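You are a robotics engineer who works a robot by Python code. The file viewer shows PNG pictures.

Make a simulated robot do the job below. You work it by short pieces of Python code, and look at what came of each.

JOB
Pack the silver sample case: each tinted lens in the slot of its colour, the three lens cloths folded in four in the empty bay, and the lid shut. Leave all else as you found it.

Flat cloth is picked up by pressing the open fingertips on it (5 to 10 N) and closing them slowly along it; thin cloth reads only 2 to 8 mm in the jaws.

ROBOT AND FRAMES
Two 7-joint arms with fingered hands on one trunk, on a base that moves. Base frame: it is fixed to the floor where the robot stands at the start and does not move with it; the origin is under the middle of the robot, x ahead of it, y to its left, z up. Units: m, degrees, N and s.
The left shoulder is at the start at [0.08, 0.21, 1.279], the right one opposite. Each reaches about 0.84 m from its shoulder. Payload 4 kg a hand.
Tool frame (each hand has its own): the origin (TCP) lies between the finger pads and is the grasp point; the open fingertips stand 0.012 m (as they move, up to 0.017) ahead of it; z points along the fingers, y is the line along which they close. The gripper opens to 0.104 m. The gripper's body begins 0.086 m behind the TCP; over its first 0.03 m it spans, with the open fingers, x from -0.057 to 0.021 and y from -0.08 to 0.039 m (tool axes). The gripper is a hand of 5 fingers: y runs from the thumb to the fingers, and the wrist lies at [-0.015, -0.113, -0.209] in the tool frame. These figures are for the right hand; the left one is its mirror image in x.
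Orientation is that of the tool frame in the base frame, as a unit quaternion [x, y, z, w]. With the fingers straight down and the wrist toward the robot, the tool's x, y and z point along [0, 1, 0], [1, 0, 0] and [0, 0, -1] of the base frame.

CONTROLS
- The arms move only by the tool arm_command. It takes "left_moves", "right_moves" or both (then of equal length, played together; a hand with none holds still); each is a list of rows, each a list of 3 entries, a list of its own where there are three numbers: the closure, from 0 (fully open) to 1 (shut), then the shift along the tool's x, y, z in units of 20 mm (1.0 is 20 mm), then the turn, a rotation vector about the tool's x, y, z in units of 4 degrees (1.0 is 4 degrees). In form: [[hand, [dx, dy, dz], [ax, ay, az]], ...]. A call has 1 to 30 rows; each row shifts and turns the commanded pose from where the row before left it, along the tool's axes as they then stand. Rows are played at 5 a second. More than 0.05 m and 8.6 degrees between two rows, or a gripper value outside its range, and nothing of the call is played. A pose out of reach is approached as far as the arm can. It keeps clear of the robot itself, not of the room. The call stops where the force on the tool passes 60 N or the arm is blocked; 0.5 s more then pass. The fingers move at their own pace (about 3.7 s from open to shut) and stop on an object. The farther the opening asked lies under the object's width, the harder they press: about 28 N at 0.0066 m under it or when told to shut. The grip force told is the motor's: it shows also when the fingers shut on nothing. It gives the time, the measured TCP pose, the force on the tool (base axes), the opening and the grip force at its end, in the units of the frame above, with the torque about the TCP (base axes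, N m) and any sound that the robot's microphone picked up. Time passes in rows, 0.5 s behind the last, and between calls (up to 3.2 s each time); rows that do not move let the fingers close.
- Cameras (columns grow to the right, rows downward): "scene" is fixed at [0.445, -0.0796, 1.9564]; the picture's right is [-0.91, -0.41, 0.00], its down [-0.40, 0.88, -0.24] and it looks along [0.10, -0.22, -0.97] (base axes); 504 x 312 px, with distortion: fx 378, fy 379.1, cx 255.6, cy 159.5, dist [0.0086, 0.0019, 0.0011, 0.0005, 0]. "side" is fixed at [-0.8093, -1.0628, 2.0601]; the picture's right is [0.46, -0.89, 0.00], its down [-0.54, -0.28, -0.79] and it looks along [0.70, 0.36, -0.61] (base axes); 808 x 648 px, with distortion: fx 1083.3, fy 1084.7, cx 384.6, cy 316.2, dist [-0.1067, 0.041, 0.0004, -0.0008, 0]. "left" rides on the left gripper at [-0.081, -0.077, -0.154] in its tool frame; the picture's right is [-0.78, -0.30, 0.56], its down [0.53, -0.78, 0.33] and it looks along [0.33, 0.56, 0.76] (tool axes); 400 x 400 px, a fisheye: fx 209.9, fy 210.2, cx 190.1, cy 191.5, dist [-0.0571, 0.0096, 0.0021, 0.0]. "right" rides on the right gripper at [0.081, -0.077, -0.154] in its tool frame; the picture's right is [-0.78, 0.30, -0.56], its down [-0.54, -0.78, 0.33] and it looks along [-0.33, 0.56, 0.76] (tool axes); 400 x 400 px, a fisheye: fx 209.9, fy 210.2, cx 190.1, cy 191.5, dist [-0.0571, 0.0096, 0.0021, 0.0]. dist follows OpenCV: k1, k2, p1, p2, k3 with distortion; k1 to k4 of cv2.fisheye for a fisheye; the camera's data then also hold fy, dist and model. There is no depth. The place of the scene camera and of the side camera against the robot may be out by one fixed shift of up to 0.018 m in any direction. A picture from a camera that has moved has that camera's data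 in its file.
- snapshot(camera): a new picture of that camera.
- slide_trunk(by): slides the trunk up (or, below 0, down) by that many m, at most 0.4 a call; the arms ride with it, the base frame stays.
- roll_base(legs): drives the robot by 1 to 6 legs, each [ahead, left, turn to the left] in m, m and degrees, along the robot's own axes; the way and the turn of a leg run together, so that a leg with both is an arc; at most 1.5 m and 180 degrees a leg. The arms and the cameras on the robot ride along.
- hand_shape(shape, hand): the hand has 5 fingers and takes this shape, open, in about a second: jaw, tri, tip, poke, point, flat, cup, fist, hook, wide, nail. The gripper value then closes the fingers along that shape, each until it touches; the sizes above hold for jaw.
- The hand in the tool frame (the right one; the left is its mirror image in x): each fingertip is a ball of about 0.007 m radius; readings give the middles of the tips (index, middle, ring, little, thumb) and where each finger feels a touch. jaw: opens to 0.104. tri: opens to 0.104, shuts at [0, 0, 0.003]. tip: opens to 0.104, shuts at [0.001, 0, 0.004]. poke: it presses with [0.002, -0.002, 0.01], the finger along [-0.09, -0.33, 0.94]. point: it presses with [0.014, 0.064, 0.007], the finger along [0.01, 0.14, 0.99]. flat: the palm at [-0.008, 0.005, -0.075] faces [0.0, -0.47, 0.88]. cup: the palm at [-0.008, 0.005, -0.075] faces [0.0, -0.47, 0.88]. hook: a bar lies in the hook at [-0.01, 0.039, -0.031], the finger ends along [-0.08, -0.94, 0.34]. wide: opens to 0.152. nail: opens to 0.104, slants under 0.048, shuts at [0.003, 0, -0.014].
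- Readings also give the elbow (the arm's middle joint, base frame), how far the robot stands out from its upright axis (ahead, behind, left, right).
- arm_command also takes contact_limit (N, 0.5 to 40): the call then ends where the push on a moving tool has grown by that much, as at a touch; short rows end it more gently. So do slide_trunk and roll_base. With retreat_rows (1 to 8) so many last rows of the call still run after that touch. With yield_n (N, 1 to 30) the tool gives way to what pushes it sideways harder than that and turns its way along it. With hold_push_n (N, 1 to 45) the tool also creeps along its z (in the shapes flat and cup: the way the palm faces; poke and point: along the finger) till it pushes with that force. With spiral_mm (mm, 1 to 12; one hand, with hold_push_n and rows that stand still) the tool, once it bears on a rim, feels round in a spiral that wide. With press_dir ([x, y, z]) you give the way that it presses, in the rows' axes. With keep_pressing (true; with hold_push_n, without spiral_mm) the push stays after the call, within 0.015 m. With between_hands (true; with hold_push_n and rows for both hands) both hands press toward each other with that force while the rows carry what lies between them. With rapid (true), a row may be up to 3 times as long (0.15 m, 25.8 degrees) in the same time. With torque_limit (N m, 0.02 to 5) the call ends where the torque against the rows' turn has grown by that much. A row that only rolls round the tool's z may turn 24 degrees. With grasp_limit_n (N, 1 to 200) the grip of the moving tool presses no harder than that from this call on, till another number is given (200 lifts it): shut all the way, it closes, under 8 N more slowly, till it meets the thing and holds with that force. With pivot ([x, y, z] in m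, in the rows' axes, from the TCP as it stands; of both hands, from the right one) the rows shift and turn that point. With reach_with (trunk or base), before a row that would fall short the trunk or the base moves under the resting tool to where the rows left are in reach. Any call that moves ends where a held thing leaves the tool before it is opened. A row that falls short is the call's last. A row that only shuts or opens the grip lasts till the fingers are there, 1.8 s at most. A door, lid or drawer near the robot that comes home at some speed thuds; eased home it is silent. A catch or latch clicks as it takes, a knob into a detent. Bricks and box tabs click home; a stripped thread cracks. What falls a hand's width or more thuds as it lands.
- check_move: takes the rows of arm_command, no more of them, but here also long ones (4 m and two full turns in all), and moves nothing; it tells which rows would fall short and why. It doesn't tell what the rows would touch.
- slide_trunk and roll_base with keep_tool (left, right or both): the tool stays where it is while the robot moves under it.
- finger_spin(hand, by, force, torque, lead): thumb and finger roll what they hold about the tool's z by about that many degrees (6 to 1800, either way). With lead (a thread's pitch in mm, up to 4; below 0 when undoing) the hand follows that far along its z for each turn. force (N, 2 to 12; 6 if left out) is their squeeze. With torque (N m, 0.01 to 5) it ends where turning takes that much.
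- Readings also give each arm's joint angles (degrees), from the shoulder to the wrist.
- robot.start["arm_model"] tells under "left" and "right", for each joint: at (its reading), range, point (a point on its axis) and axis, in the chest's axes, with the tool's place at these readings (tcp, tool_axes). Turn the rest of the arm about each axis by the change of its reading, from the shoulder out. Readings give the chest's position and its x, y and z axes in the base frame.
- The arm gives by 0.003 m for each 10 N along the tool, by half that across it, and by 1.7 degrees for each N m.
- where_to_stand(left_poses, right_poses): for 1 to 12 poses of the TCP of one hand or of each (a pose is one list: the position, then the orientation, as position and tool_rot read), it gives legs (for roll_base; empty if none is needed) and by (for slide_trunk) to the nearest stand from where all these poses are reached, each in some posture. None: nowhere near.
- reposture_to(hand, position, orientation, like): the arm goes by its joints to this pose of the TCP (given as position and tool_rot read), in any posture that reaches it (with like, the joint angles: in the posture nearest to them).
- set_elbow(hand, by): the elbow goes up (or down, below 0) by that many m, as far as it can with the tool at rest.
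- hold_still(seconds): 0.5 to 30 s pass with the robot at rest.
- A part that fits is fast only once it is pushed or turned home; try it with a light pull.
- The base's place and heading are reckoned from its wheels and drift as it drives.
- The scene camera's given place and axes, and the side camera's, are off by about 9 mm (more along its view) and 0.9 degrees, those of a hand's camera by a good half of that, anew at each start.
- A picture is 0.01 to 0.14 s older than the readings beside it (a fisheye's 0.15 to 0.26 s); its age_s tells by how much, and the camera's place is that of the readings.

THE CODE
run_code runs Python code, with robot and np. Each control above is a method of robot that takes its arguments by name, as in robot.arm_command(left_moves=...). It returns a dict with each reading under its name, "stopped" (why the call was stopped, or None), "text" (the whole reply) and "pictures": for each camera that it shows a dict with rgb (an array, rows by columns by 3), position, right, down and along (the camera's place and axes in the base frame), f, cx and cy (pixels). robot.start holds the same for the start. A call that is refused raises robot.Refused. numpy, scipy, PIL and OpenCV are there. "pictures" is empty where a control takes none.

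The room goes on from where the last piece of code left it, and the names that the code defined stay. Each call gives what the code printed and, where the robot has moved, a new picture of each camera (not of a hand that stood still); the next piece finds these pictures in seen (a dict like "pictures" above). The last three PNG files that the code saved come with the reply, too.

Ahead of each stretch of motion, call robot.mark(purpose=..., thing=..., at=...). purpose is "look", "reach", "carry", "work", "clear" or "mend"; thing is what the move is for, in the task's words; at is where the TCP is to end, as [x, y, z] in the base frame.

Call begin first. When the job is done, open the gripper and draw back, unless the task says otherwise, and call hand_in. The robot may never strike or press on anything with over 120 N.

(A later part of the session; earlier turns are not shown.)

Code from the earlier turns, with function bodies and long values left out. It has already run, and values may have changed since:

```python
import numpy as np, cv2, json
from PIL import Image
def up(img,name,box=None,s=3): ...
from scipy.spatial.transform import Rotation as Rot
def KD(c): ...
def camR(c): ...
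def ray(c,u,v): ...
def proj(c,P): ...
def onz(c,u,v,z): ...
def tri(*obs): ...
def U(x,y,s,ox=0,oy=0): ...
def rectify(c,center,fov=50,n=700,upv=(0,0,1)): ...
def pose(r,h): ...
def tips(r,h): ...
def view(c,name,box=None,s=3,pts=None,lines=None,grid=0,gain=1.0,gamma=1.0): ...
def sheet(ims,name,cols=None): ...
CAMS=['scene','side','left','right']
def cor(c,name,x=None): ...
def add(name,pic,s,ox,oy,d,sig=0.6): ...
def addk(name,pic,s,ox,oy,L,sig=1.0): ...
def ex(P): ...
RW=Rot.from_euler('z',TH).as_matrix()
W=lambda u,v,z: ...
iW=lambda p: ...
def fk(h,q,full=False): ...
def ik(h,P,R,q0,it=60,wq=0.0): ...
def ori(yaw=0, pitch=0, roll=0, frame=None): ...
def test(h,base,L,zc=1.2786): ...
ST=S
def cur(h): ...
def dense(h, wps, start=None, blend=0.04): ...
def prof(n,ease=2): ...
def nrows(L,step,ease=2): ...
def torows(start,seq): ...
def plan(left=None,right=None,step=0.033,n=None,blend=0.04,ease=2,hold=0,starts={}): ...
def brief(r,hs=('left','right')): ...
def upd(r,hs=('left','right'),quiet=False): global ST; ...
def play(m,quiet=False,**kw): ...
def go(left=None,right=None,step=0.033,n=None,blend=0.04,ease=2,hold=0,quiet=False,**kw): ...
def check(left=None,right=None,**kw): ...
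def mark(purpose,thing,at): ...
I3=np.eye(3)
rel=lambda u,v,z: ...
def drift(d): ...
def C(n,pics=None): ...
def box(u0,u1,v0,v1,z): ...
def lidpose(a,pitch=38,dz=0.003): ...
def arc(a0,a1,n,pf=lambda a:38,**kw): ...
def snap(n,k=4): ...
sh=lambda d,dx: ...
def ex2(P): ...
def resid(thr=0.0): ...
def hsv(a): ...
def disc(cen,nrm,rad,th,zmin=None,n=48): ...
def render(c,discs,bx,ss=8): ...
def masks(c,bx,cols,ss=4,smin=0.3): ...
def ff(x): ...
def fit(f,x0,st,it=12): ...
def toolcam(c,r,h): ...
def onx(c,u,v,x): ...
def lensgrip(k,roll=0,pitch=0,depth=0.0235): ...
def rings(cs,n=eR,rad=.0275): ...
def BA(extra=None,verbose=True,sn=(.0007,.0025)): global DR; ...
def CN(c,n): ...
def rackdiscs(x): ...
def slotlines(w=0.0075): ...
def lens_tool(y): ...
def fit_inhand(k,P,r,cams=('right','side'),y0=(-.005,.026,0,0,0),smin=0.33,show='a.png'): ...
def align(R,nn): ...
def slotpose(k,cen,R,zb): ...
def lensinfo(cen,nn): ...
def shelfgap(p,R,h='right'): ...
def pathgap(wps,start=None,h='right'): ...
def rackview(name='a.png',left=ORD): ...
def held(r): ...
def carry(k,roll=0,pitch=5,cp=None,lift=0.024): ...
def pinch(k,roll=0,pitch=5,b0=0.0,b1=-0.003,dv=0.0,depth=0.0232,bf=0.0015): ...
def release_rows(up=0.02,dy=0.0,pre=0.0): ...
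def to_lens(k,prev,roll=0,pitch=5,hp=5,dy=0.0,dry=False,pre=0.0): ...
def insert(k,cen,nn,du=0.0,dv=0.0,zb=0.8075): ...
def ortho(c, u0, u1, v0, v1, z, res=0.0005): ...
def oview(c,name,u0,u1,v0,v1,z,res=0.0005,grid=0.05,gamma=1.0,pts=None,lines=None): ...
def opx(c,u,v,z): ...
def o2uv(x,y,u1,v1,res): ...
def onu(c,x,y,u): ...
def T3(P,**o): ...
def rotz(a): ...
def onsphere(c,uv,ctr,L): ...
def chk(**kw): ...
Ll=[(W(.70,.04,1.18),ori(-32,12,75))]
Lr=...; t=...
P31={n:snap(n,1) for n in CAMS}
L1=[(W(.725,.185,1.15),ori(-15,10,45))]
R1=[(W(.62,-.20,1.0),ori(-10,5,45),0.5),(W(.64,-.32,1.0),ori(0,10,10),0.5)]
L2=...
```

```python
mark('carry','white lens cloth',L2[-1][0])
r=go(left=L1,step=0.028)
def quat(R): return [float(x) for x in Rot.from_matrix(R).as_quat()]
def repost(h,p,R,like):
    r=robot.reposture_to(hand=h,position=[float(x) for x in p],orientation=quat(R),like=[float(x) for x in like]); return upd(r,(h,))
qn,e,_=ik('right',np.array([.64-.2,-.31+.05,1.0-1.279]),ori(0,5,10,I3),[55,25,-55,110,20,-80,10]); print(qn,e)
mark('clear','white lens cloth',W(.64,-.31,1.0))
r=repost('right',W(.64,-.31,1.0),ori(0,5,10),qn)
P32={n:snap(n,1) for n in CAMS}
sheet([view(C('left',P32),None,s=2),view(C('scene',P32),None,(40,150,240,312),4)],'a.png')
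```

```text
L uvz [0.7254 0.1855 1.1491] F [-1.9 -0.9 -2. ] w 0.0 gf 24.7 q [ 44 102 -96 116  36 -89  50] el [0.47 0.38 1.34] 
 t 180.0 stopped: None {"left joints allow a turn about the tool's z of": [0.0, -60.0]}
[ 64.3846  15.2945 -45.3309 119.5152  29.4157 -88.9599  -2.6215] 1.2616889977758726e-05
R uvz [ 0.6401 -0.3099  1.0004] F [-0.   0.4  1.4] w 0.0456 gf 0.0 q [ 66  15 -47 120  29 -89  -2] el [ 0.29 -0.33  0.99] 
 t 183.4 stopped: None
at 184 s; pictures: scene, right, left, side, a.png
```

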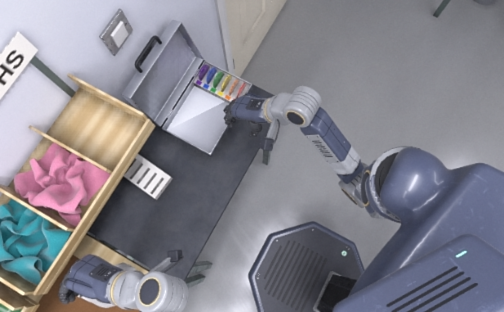

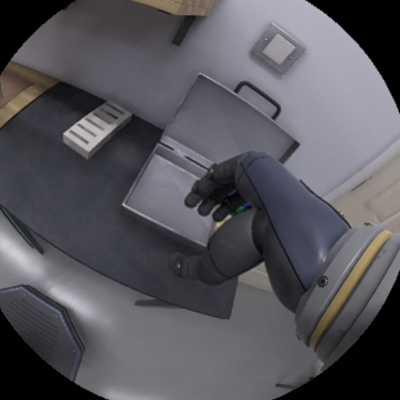

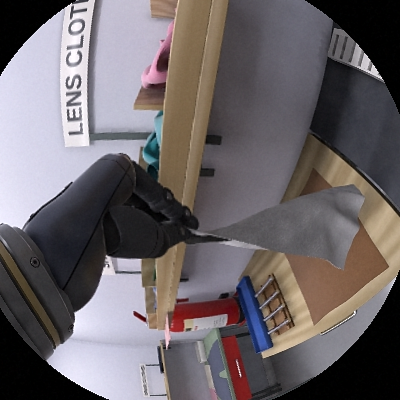

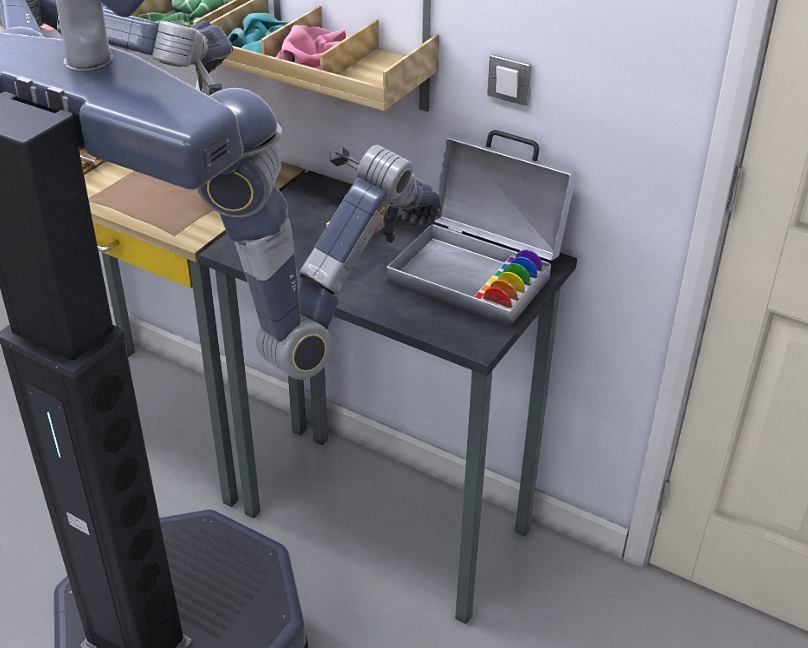

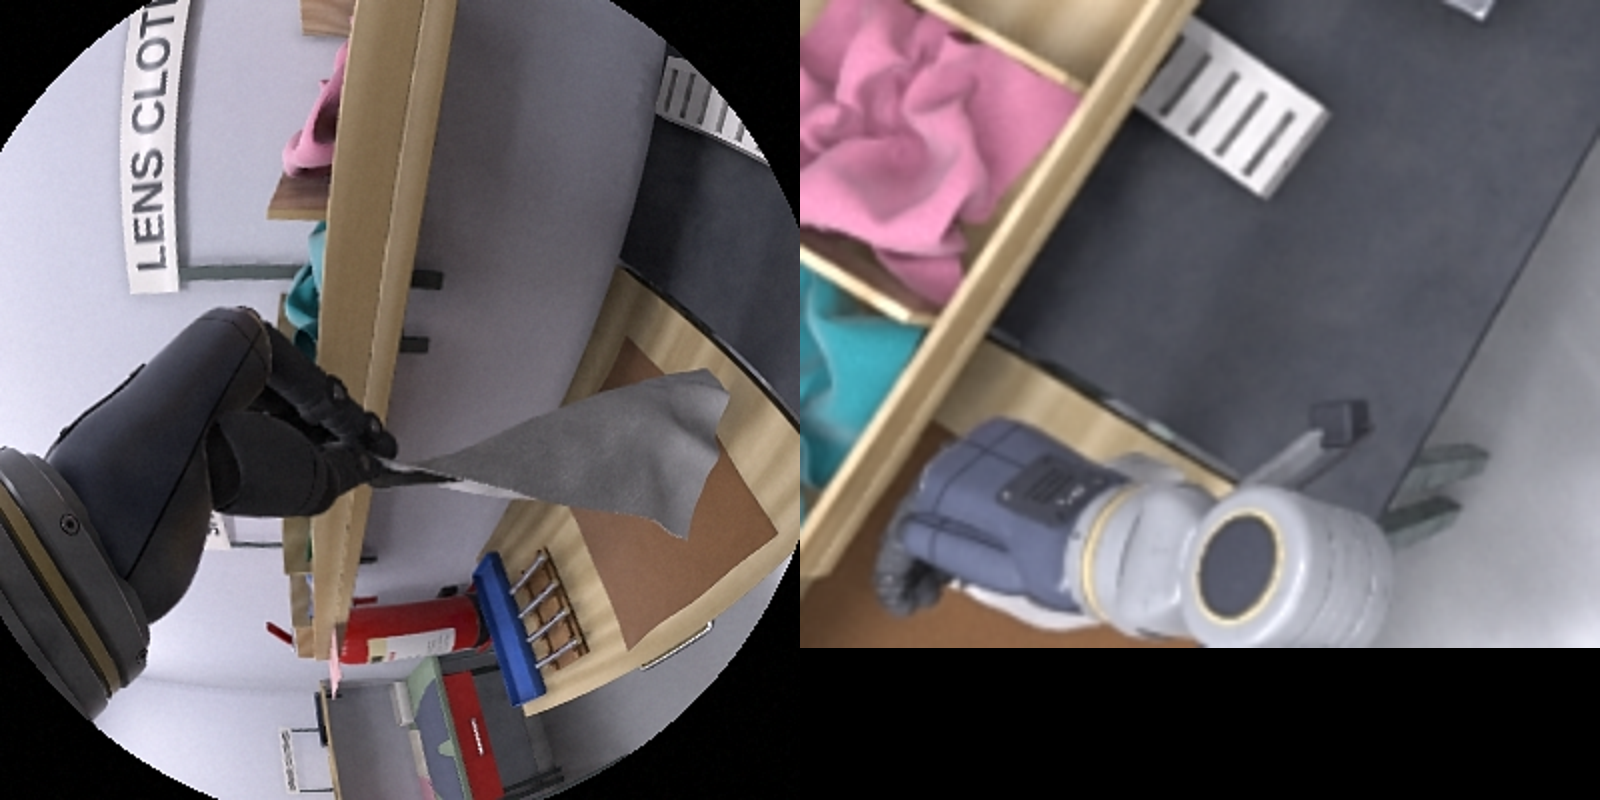

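```python
mark('carry','white lens cloth',L2[-1][0])
r=go(left=[L2[0],L2[1],(W(.697,-.015,.915),ori(-15,10,41))],step=0.022)
P33={n:snap(n,1) for n in CAMS}
def tview(P,n,box_=(.52,.95,-.25,.30),res=0.0008,z=.80,**k): return oview(C(n,P),None,*box_,z,res=res,**k)
sheet([tview(P33,'scene'),view(C('left',P33),None,s=1.7),view(C('right',P33),None,(0,50,200,250),3.4)],'a.png')
```

```text
L uvz [ 0.6959 -0.0156  0.914 ] F [ 0.3 -1.4 -1.6] w 0.0 gf 25.0 q [  -1   68 -113   83   16  -98   75] el [0.56 0.17 1.17] 
 t 187.7 stopped: None {"left joints allow a turn about the tool's z of": [170.0, -100.0]}
at 188 s; pictures: scene, left, side
```

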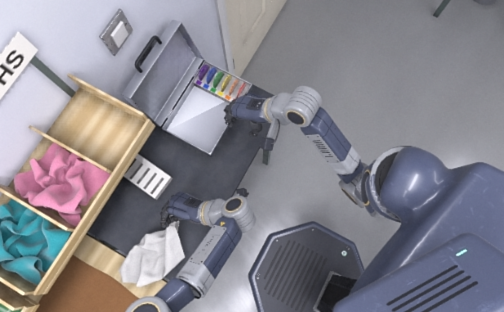

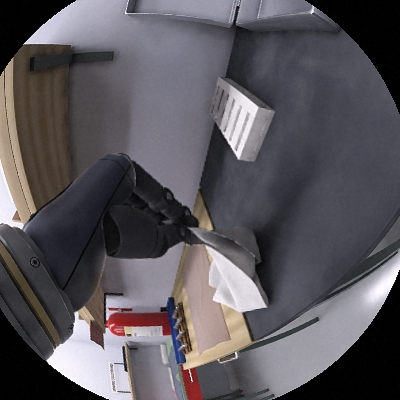

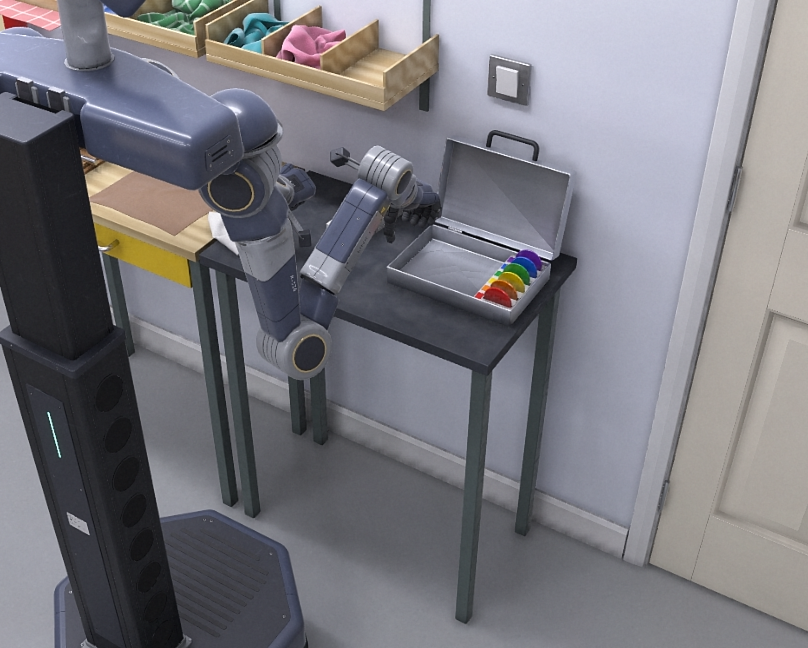

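View /workdir/runs/start0/a.png

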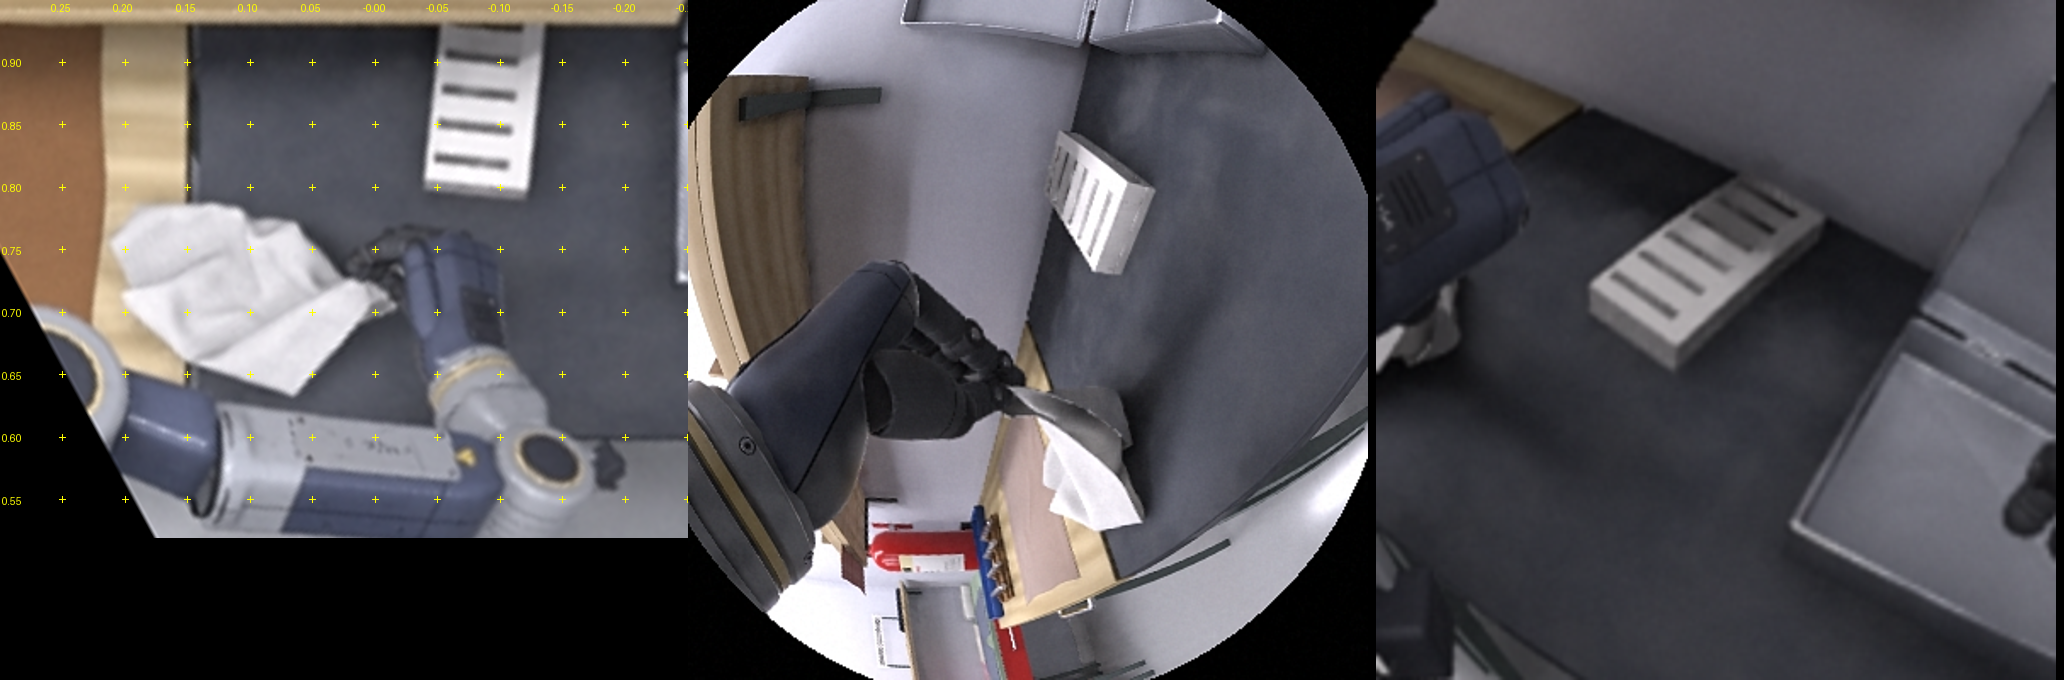

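```python
P33={n:snap(n,3) for n in CAMS}
sheet([tview(P33,'scene',(.55,.85,-.08,.27),0.0004),Image.fromarray(rectify(C('left',P33),W(.69,.10,.83),45,800))],'b1.png')
```

```text
at 188 s; pictures: b1.png
```

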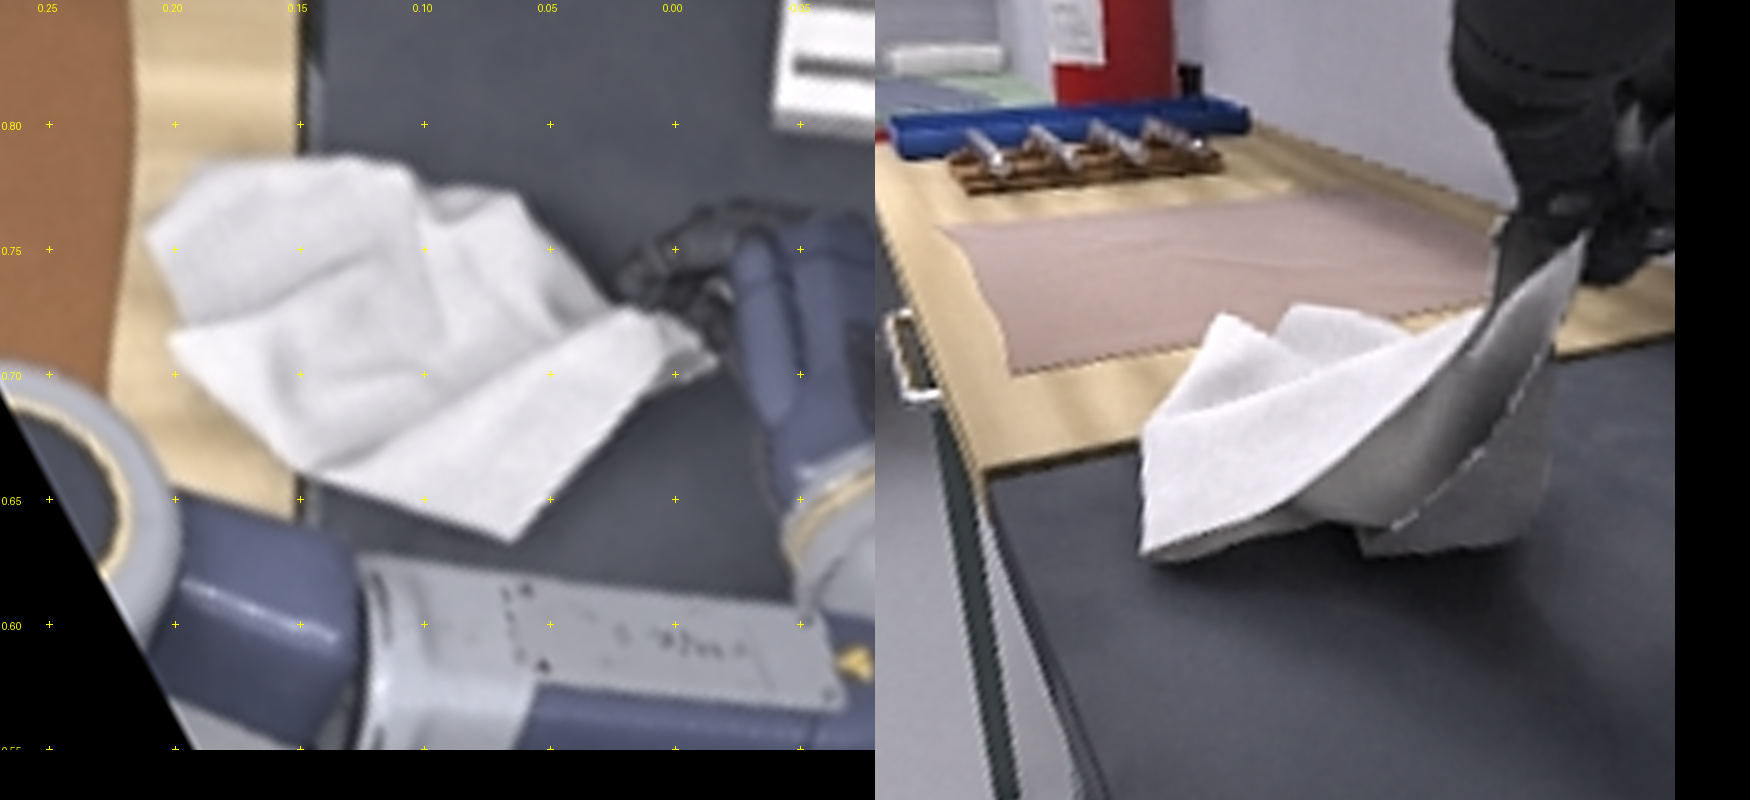

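```python
Ll=[(W(.70,.02,1.02),ori(-15,10,42)),(W(.70,.06,1.175),ori(-15,10,45))]
Lr=[(W(.66,-.16,.98),ori(5,0,68),0.55)]
t=chk(left=Ll,right=Lr); print(t)
mark('reach','second corner of the white lens cloth',W(.68,.0,.96))
if 'every row' in t:
    r=go(left=Ll,right=Lr,step=0.026,hold=4)
    P34={n:snap(n,1) for n in CAMS}; S34=ST
    sheet([Image.fromarray(rectify(C('right',P34),W(.70,.04,1.0),75,800)),Image.fromarray(rectify(C('left',P34),W(.70,.05,1.0),70,800)),view(C('scene',P34),None,(100,190,210,290),7,grid=10)],'a1.png')
```

```text
11 rows: every row is in reach
L uvz [0.7005 0.0625 1.175 ] F [-1.  -0.4 -3.1] w 0.0 gf 25.5 q [  17  104  -93  109   44 -108   57] el [0.55 0.26 1.35] 
R uvz [ 0.66   -0.1598  0.9799] F [-1.   0.5 -0.2] w 0.0456 gf 0.0 q [ 58   7 -42  93  74 -76   0] el [ 0.28 -0.29  0.98] 
 t 191.2 stopped: None {'left_mean force': [-1.06, -0.41, -3.07], 'right_mean force': [-1.1, 0.83, -0.04], "left joints allow a turn about the tool's z of": [140.0, -20.0], "right joints allow a turn about the tool's z of": [190.0, -110.0]}
at 192 s; pictures: scene, right, left, side
```

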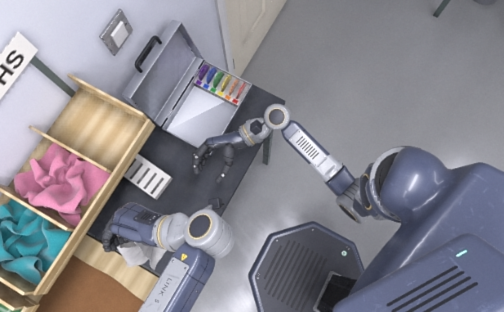

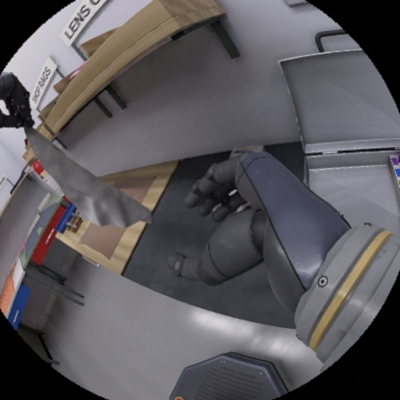

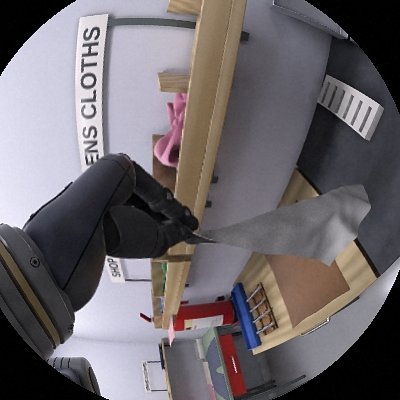

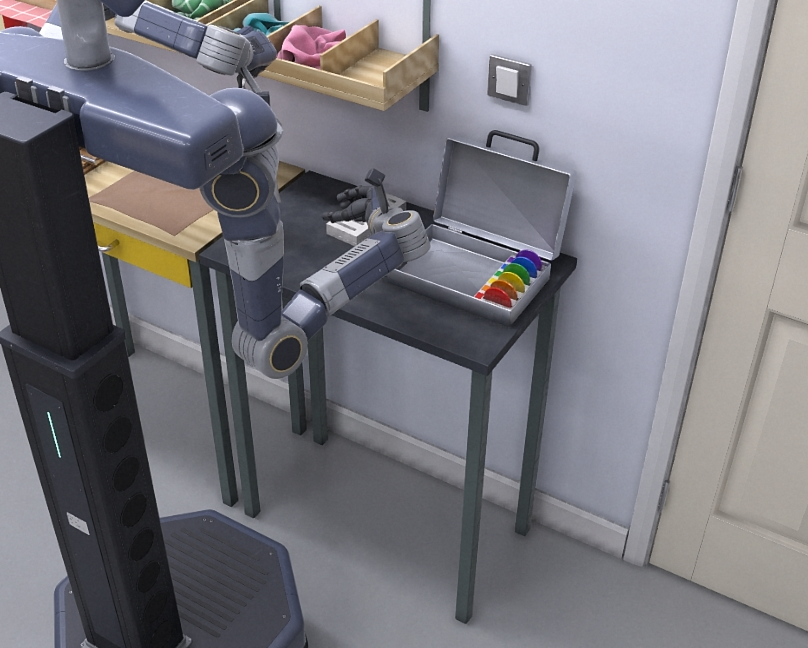

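View /workdir/runs/start0/a1.png

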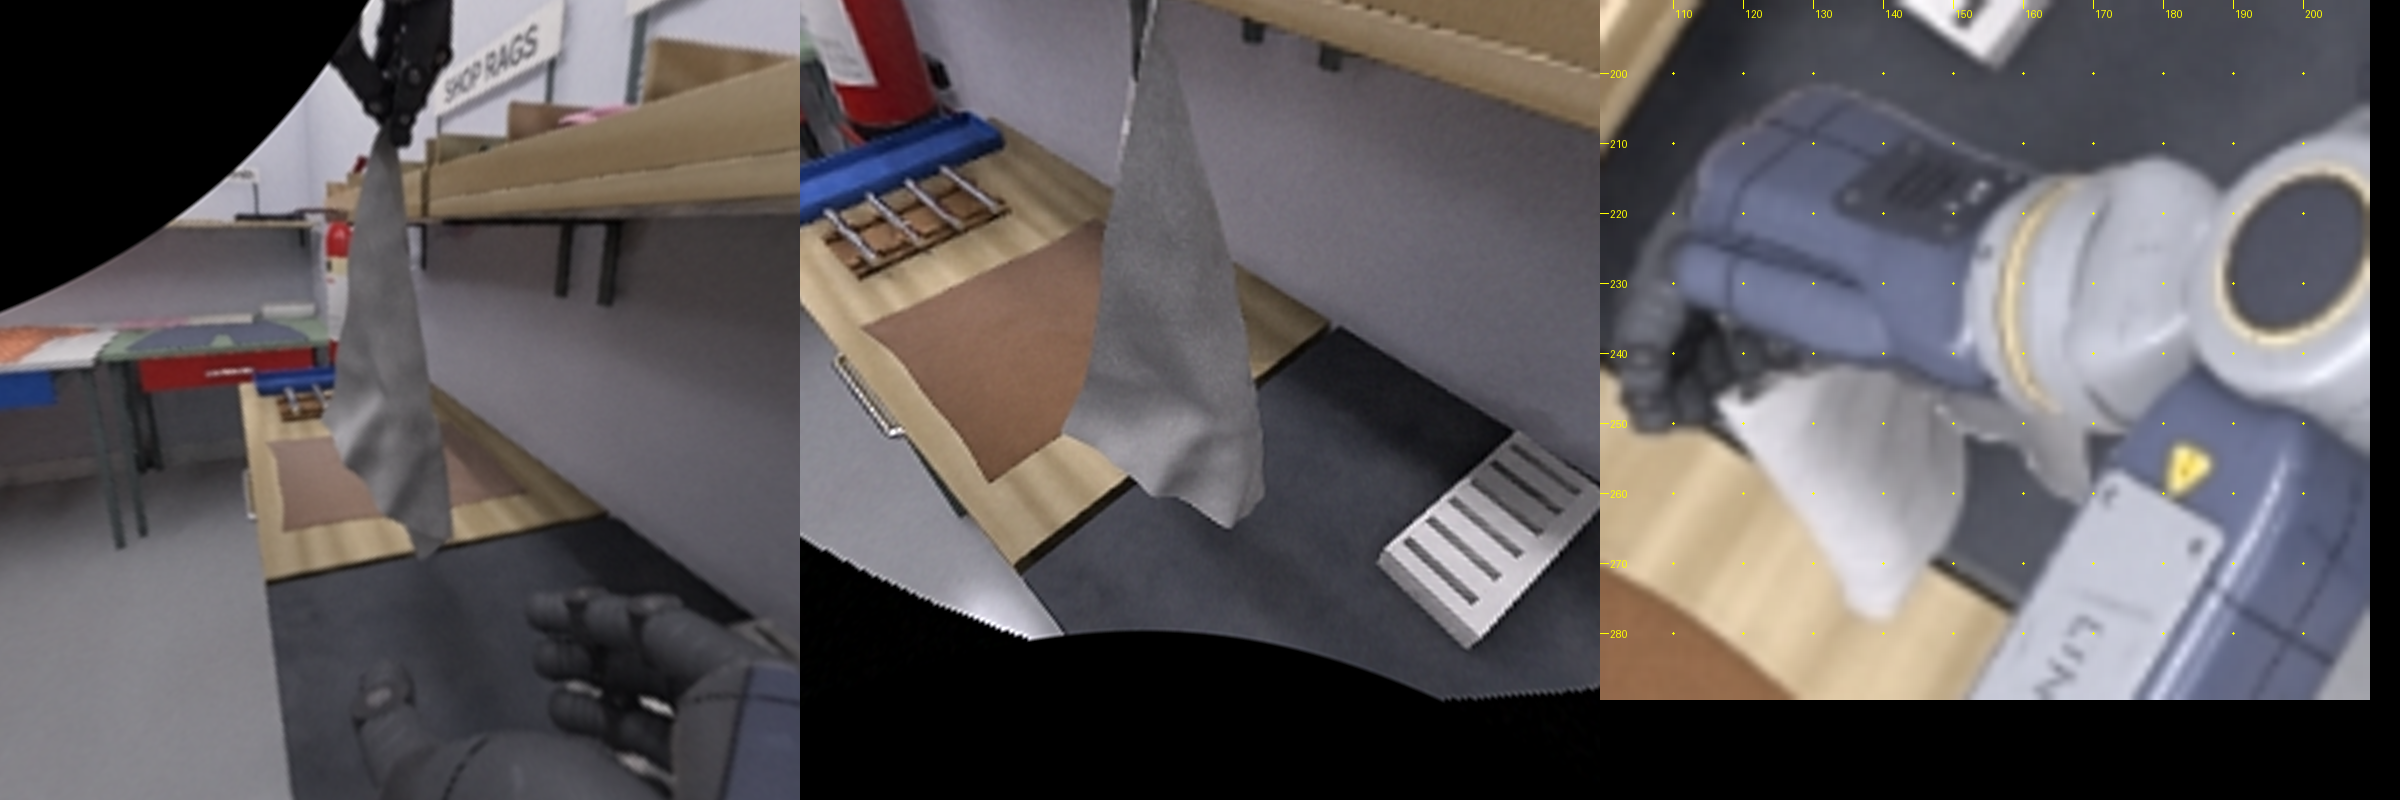

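```python
import inspect
P={n:snap(n) for n in ('scene','side','left','right')}
sheet([view(C('scene',P),None,s=2),view(C('side',P),None,box=(200,0,808,450),s=1.6)],'a1.png')
sheet([view(C('left',P),None,s=2.2,grid=20),view(C('right',P),None,s=2.2,grid=20)],'a2.png')
for h in ('left','right'):
    p,R=cur(h); print(h,iW(p),np.round(RW.T@R,2))
print(robot.start['arm_model']['left']['range'])
```

```text
left [0.7005 0.0625 1.175 ] [[ 0.06  0.95  0.3 ]
 [ 0.72 -0.25  0.65]
 [ 0.69  0.18 -0.7 ]]
right [ 0.66   -0.1598  0.9799] [[-0.03  1.   -0.08]
 [ 0.37  0.08  0.92]
 [ 0.93 -0.   -0.37]]
[[-107.0, 107.0], [-66.0, 124.0], [-147.0, 147.0], [2.0, 147.0], [-164.0, 164.0], [-115.0, 115.0], [-172.0, 172.0]]
at 197 s; pictures: a2.png
```

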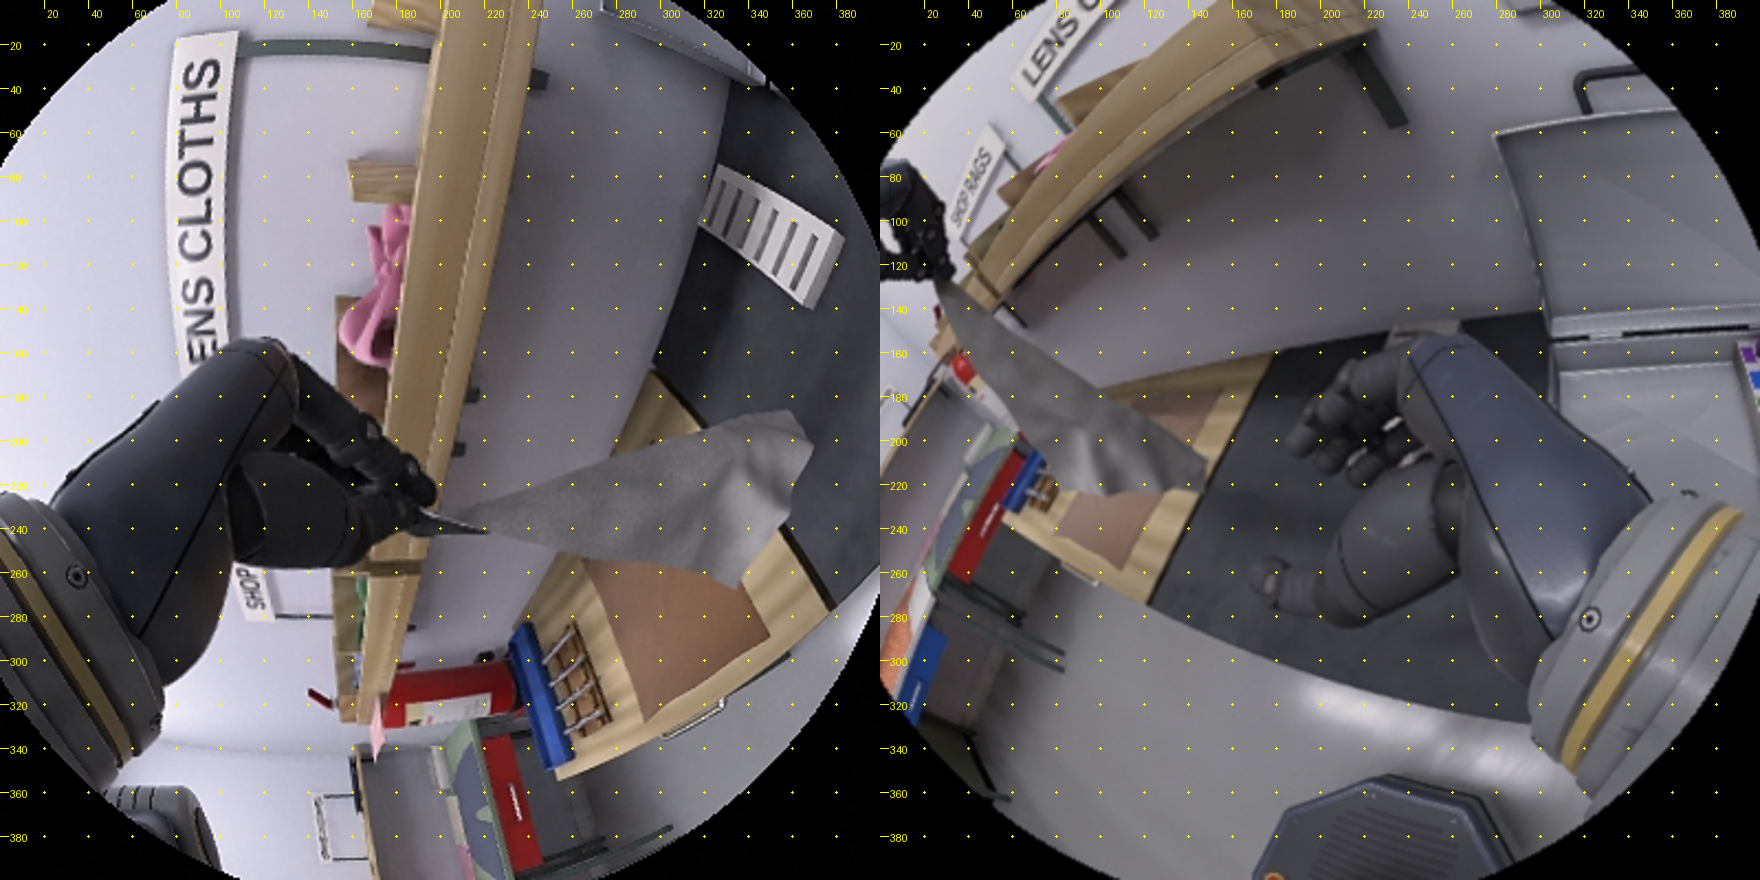

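```python
pL,RL=cur('left')
ims=[Image.fromarray(rectify(C('left',P),pL+np.array([0,0,-.03]),fov=40,n=600)),Image.fromarray(rectify(C('right',P),pL+np.array([0,0,-.03]),fov=22,n=600)),Image.fromarray(rectify(C('side',P),pL+np.array([0,0,-.12]),fov=14,n=600))]
ims=[Image.fromarray((255*(np.array(i)/255.)**0.7).astype(np.uint8)) for i in ims]
sheet(ims,'a1.png')
view(C('side',P),'a2.png',s=1.5)
view(C('scene',P),'a3.png',s=3)
print(T3(P,left=(335,267),right=(83,224),scene=(139,277.5)))
print(T3(P,left=(369,203),right=(145,222),scene=(168,261)))
```

```text
(array([0.6671, 0.1449, 0.9436]), array([0.0159, 0.0123, 0.0203]))
(array([0.6984, 0.0681, 0.8567]), array([0.0236, 0.0274, 0.0458]))
at 197 s; pictures: a1.png, a2.png, a3.png
```

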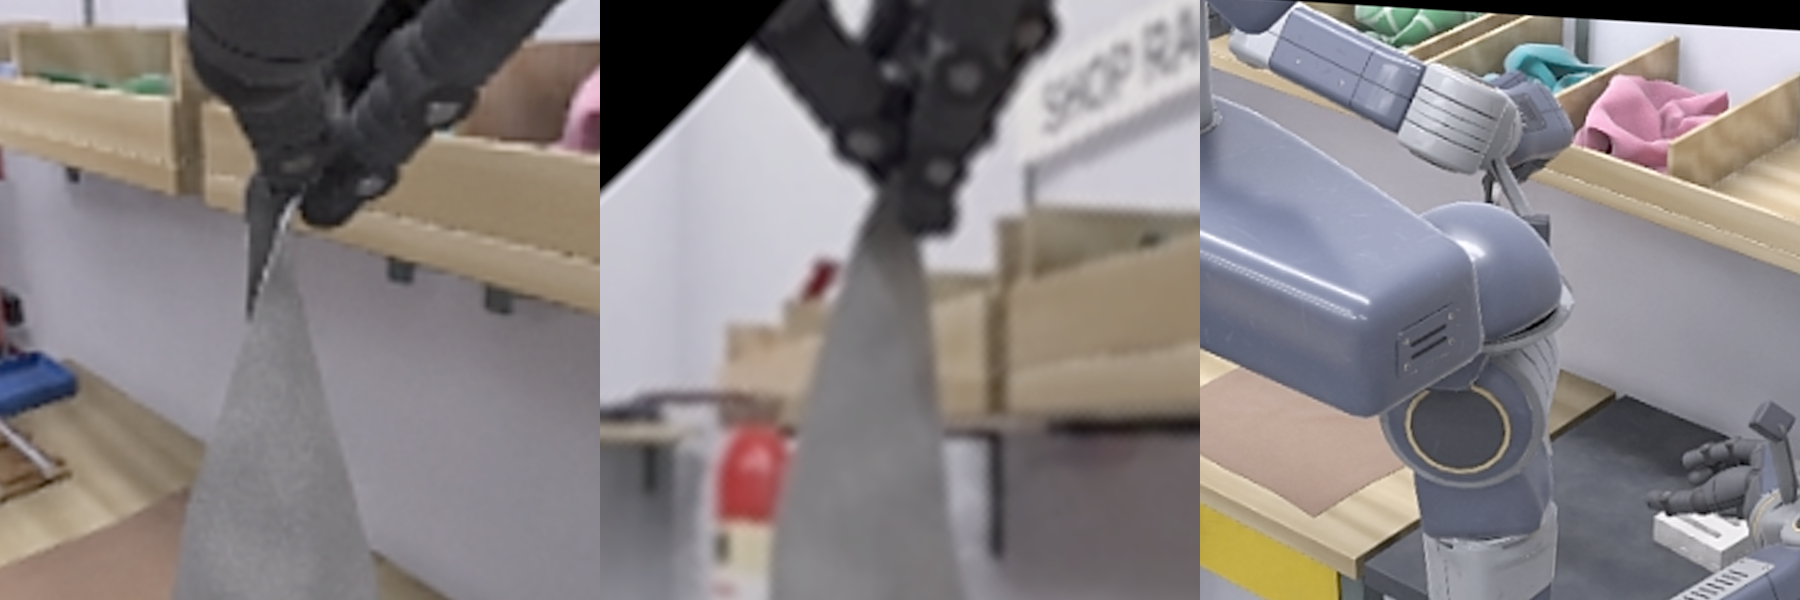

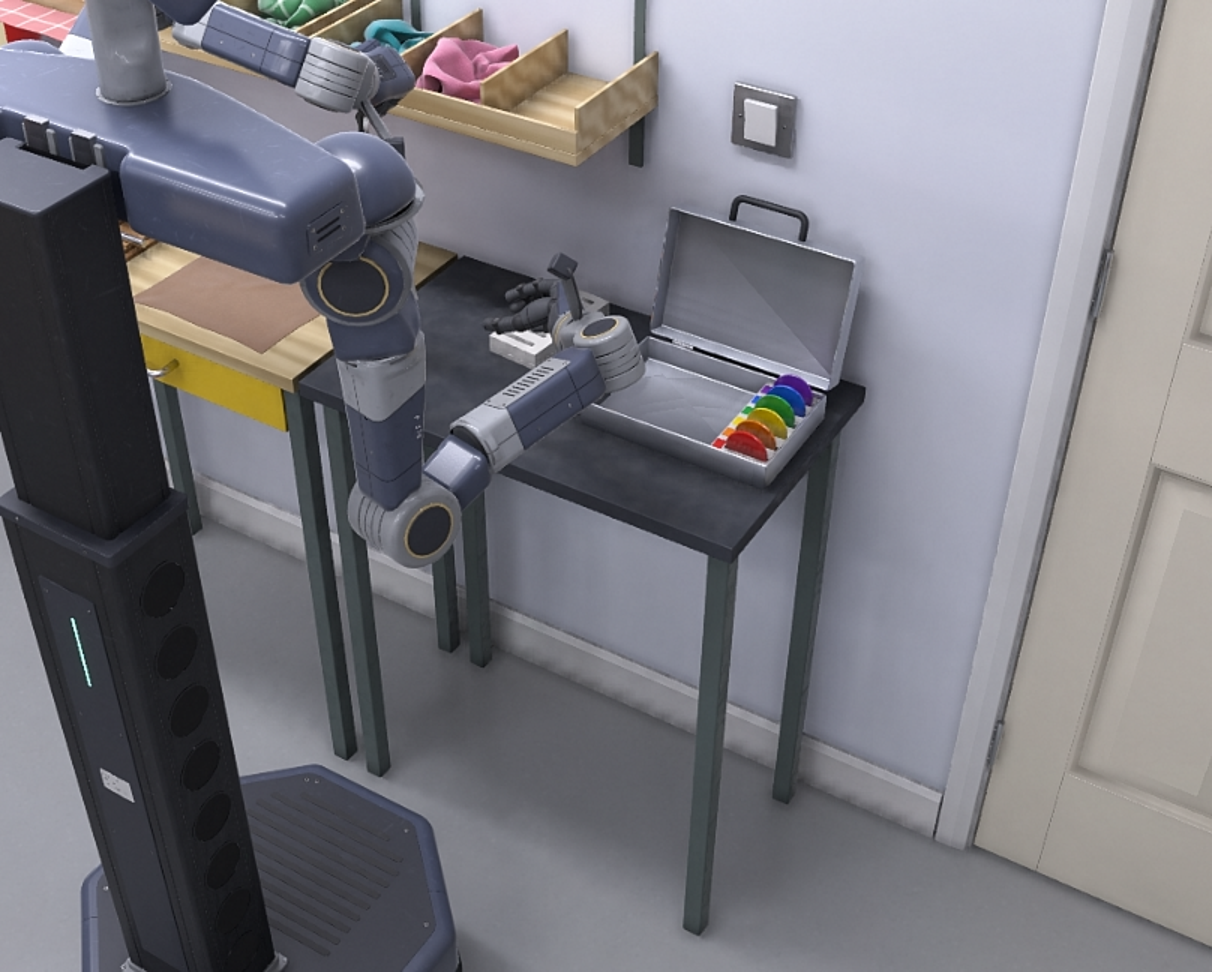

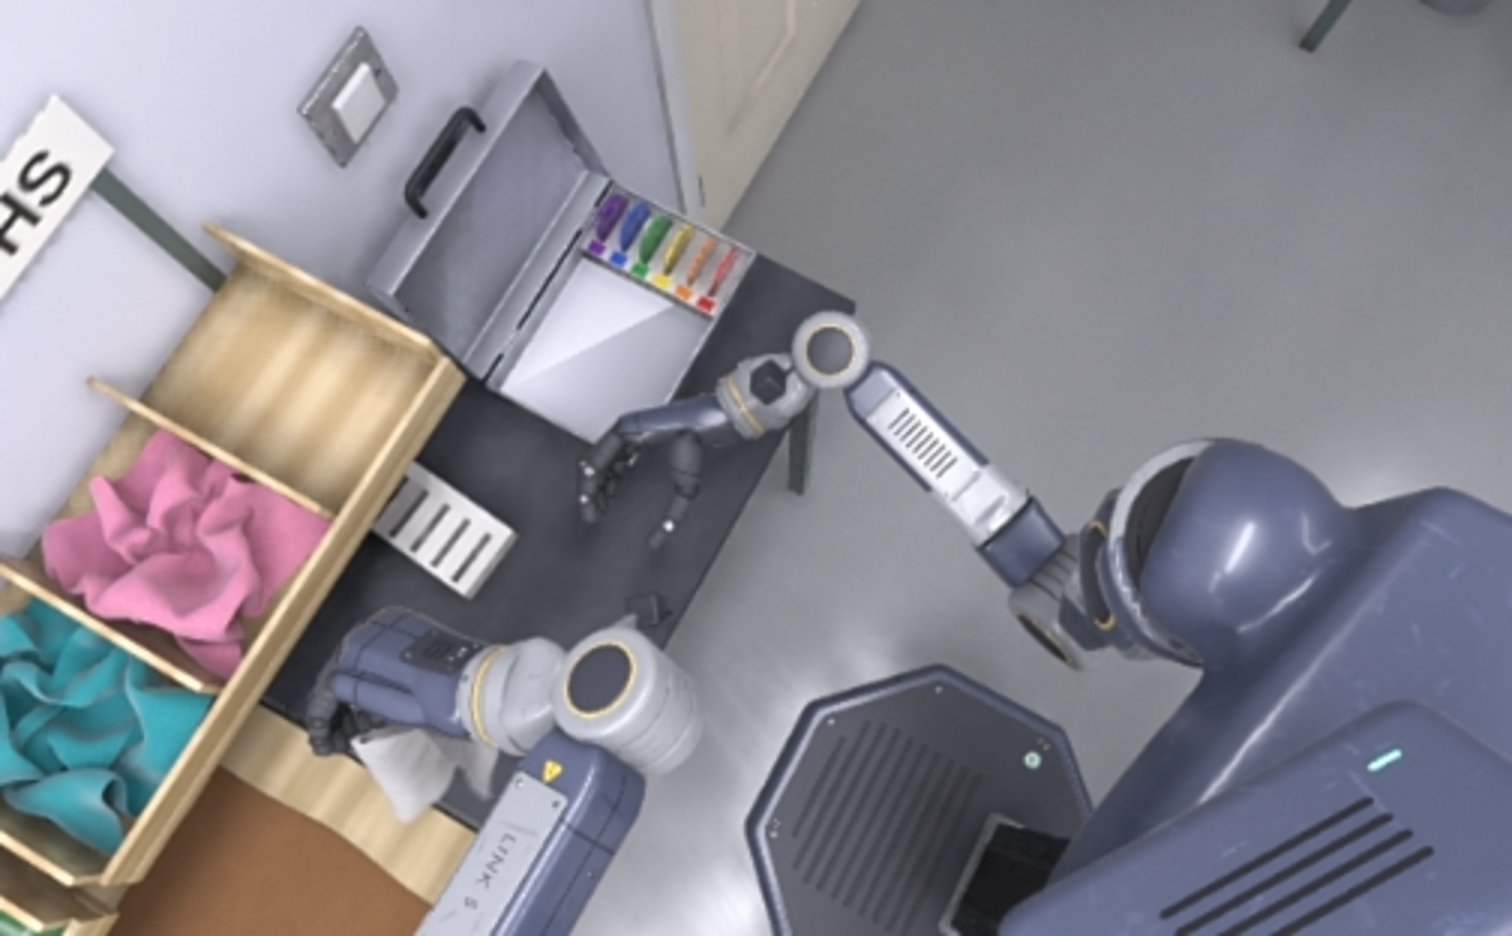

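```python
B,e=T3(P,left=(335,267),right=(83,224)); print(B,e)
Cc,e=T3(P,left=(369,203),right=(145,222)); print(Cc,e)
print(T3(P,left=(335,267),right=(83,224),scene=(162,265)))
pts=[W(*B),W(*Cc),pL]
sheet([view(C('scene',P),None,box=(100,200,200,300),s=7,grid=10,pts=pts),view(C('left',P),None,box=(280,170,390,280),s=6.3,grid=10,pts=pts),view(C('right',P),None,box=(50,150,160,260),s=6.3,grid=10,pts=pts)],'a1.png')
```

```text
[0.6513 0.1137 0.9612] [0.0003 0.0003]
[0.7083 0.0389 0.8796] [0.007 0.007]
(array([0.6473, 0.0987, 0.9705]), array([0.0063, 0.0036, 0.004 ]))
at 197 s; pictures: none, as the robot has not moved
```

```python
sheet([view(C('scene',P),None,box=(100,200,200,300),s=6,grid=10,pts=pts),view(C('left',P),None,box=(280,170,390,280),s=5.5,grid=10,pts=pts),view(C('right',P),None,box=(50,150,160,260),s=5.5,grid=10,pts=pts)],'a1.png')
```

```text
at 197 s; pictures: a1.png
```

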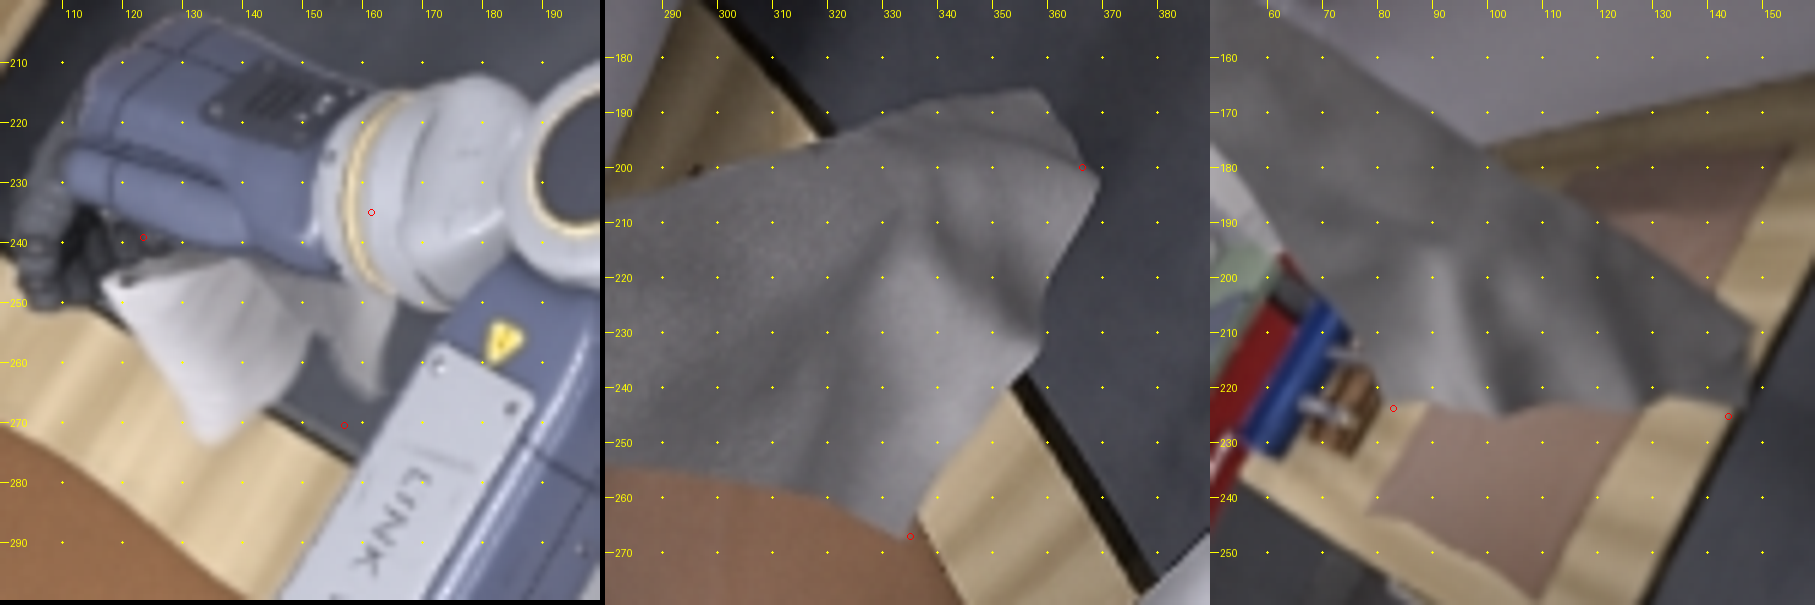

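```python
def qnow(h): return np.array(ST[h+'_joint angles'])
def chest(): 
    return {k:v for k,v in ST.items() if 'chest' in k}
print(chest())
for o in [(80,0,0),(80,-20,-20),(70,-10,-20),(85,-25,-30),(80,10,10)]:
    print(o,chk(left=[(W(0.69,0.07,1.18),ori(*o))]))
```

```text
{'chest position': [0.1952, -0.0674, 1.2797], 'chest axes': [[0.9972, -0.0753, -0.0024], [0.0753, 0.9972, 0.0003], [0.0024, -0.0004, 1.0]]}
(80, 0, 0) 16 rows: left hand would fall short: row 8, 9, 10, 11, 12, 13, 14, 15 (row 8: the arm would meet the robot's body; short by 0.001 m and 5.0 degrees; another posture of the arm reaches the last pose; with reach_with the robot looks for a place from which the rows are in reach)
(80, -20, -20) 18 rows: every row is in reach
(70, -10, -20) 16 rows: every row is in reach
(85, -25, -30) 20 rows: every row is in reach
(80, 10, 10) 15 rows: left hand would fall short: row 6, 7, 8, 9, 10, 11, 12, 13, 14 (row 6: the arm would meet the robot's body; short by 0.0 m and 3.0 degrees; another posture of the arm reaches the last pose; with reach_with the robot looks for a place from which the rows are in reach)
at 198 s; pictures: scene, side
```

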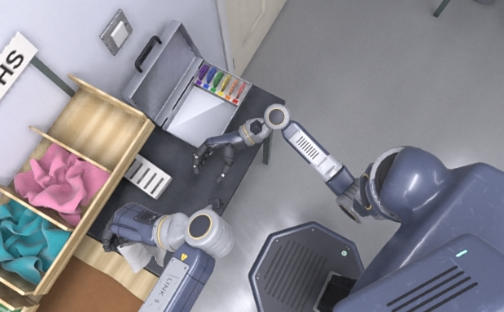

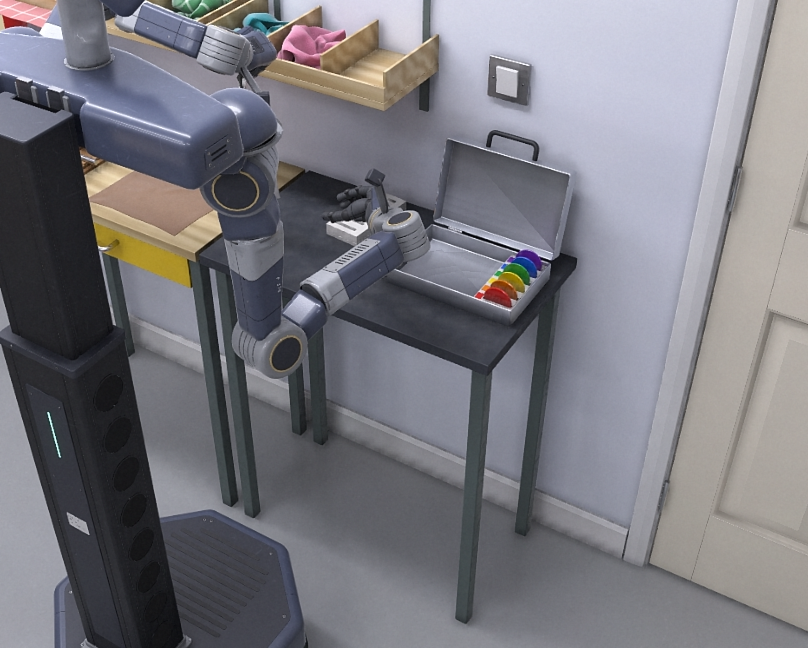

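```python
pt=W(0.69,0.06,1.18)
mark('carry','white lens cloth',pt)
r=go(left=[(pt,ori(80,-20,-20))],hold=6)
P={n:snap(n) for n in ('scene','left','right')}
pL,RL=cur('left')
def look3(P,c,name='a1.png'):
    sheet([view(C('scene',P),None,box=(100,170,220,290),s=5,grid=10),view(C('left',P),None,box=(200,130,400,330),s=3,grid=20),view(C('right',P),None,box=(20,110,220,310),s=3,grid=20)],name)
look3(P,pL)
```

```text
L uvz [0.6898 0.0605 1.1798] F [ 0.8 -2.7 -1.2] w 0.0 gf 25.1 q [  30  107  -79   98   85 -105  155] el [0.51 0.32 1.36] 
 t 203.2 stopped: None {'left_mean force': [0.52, -2.84, -1.07], 'right_mean force': [-1.12, 0.42, 0.53], "left joints allow a turn about the tool's z of": [0.0, -20.0]}
at 203 s; pictures: scene, left, side, a1.png
```

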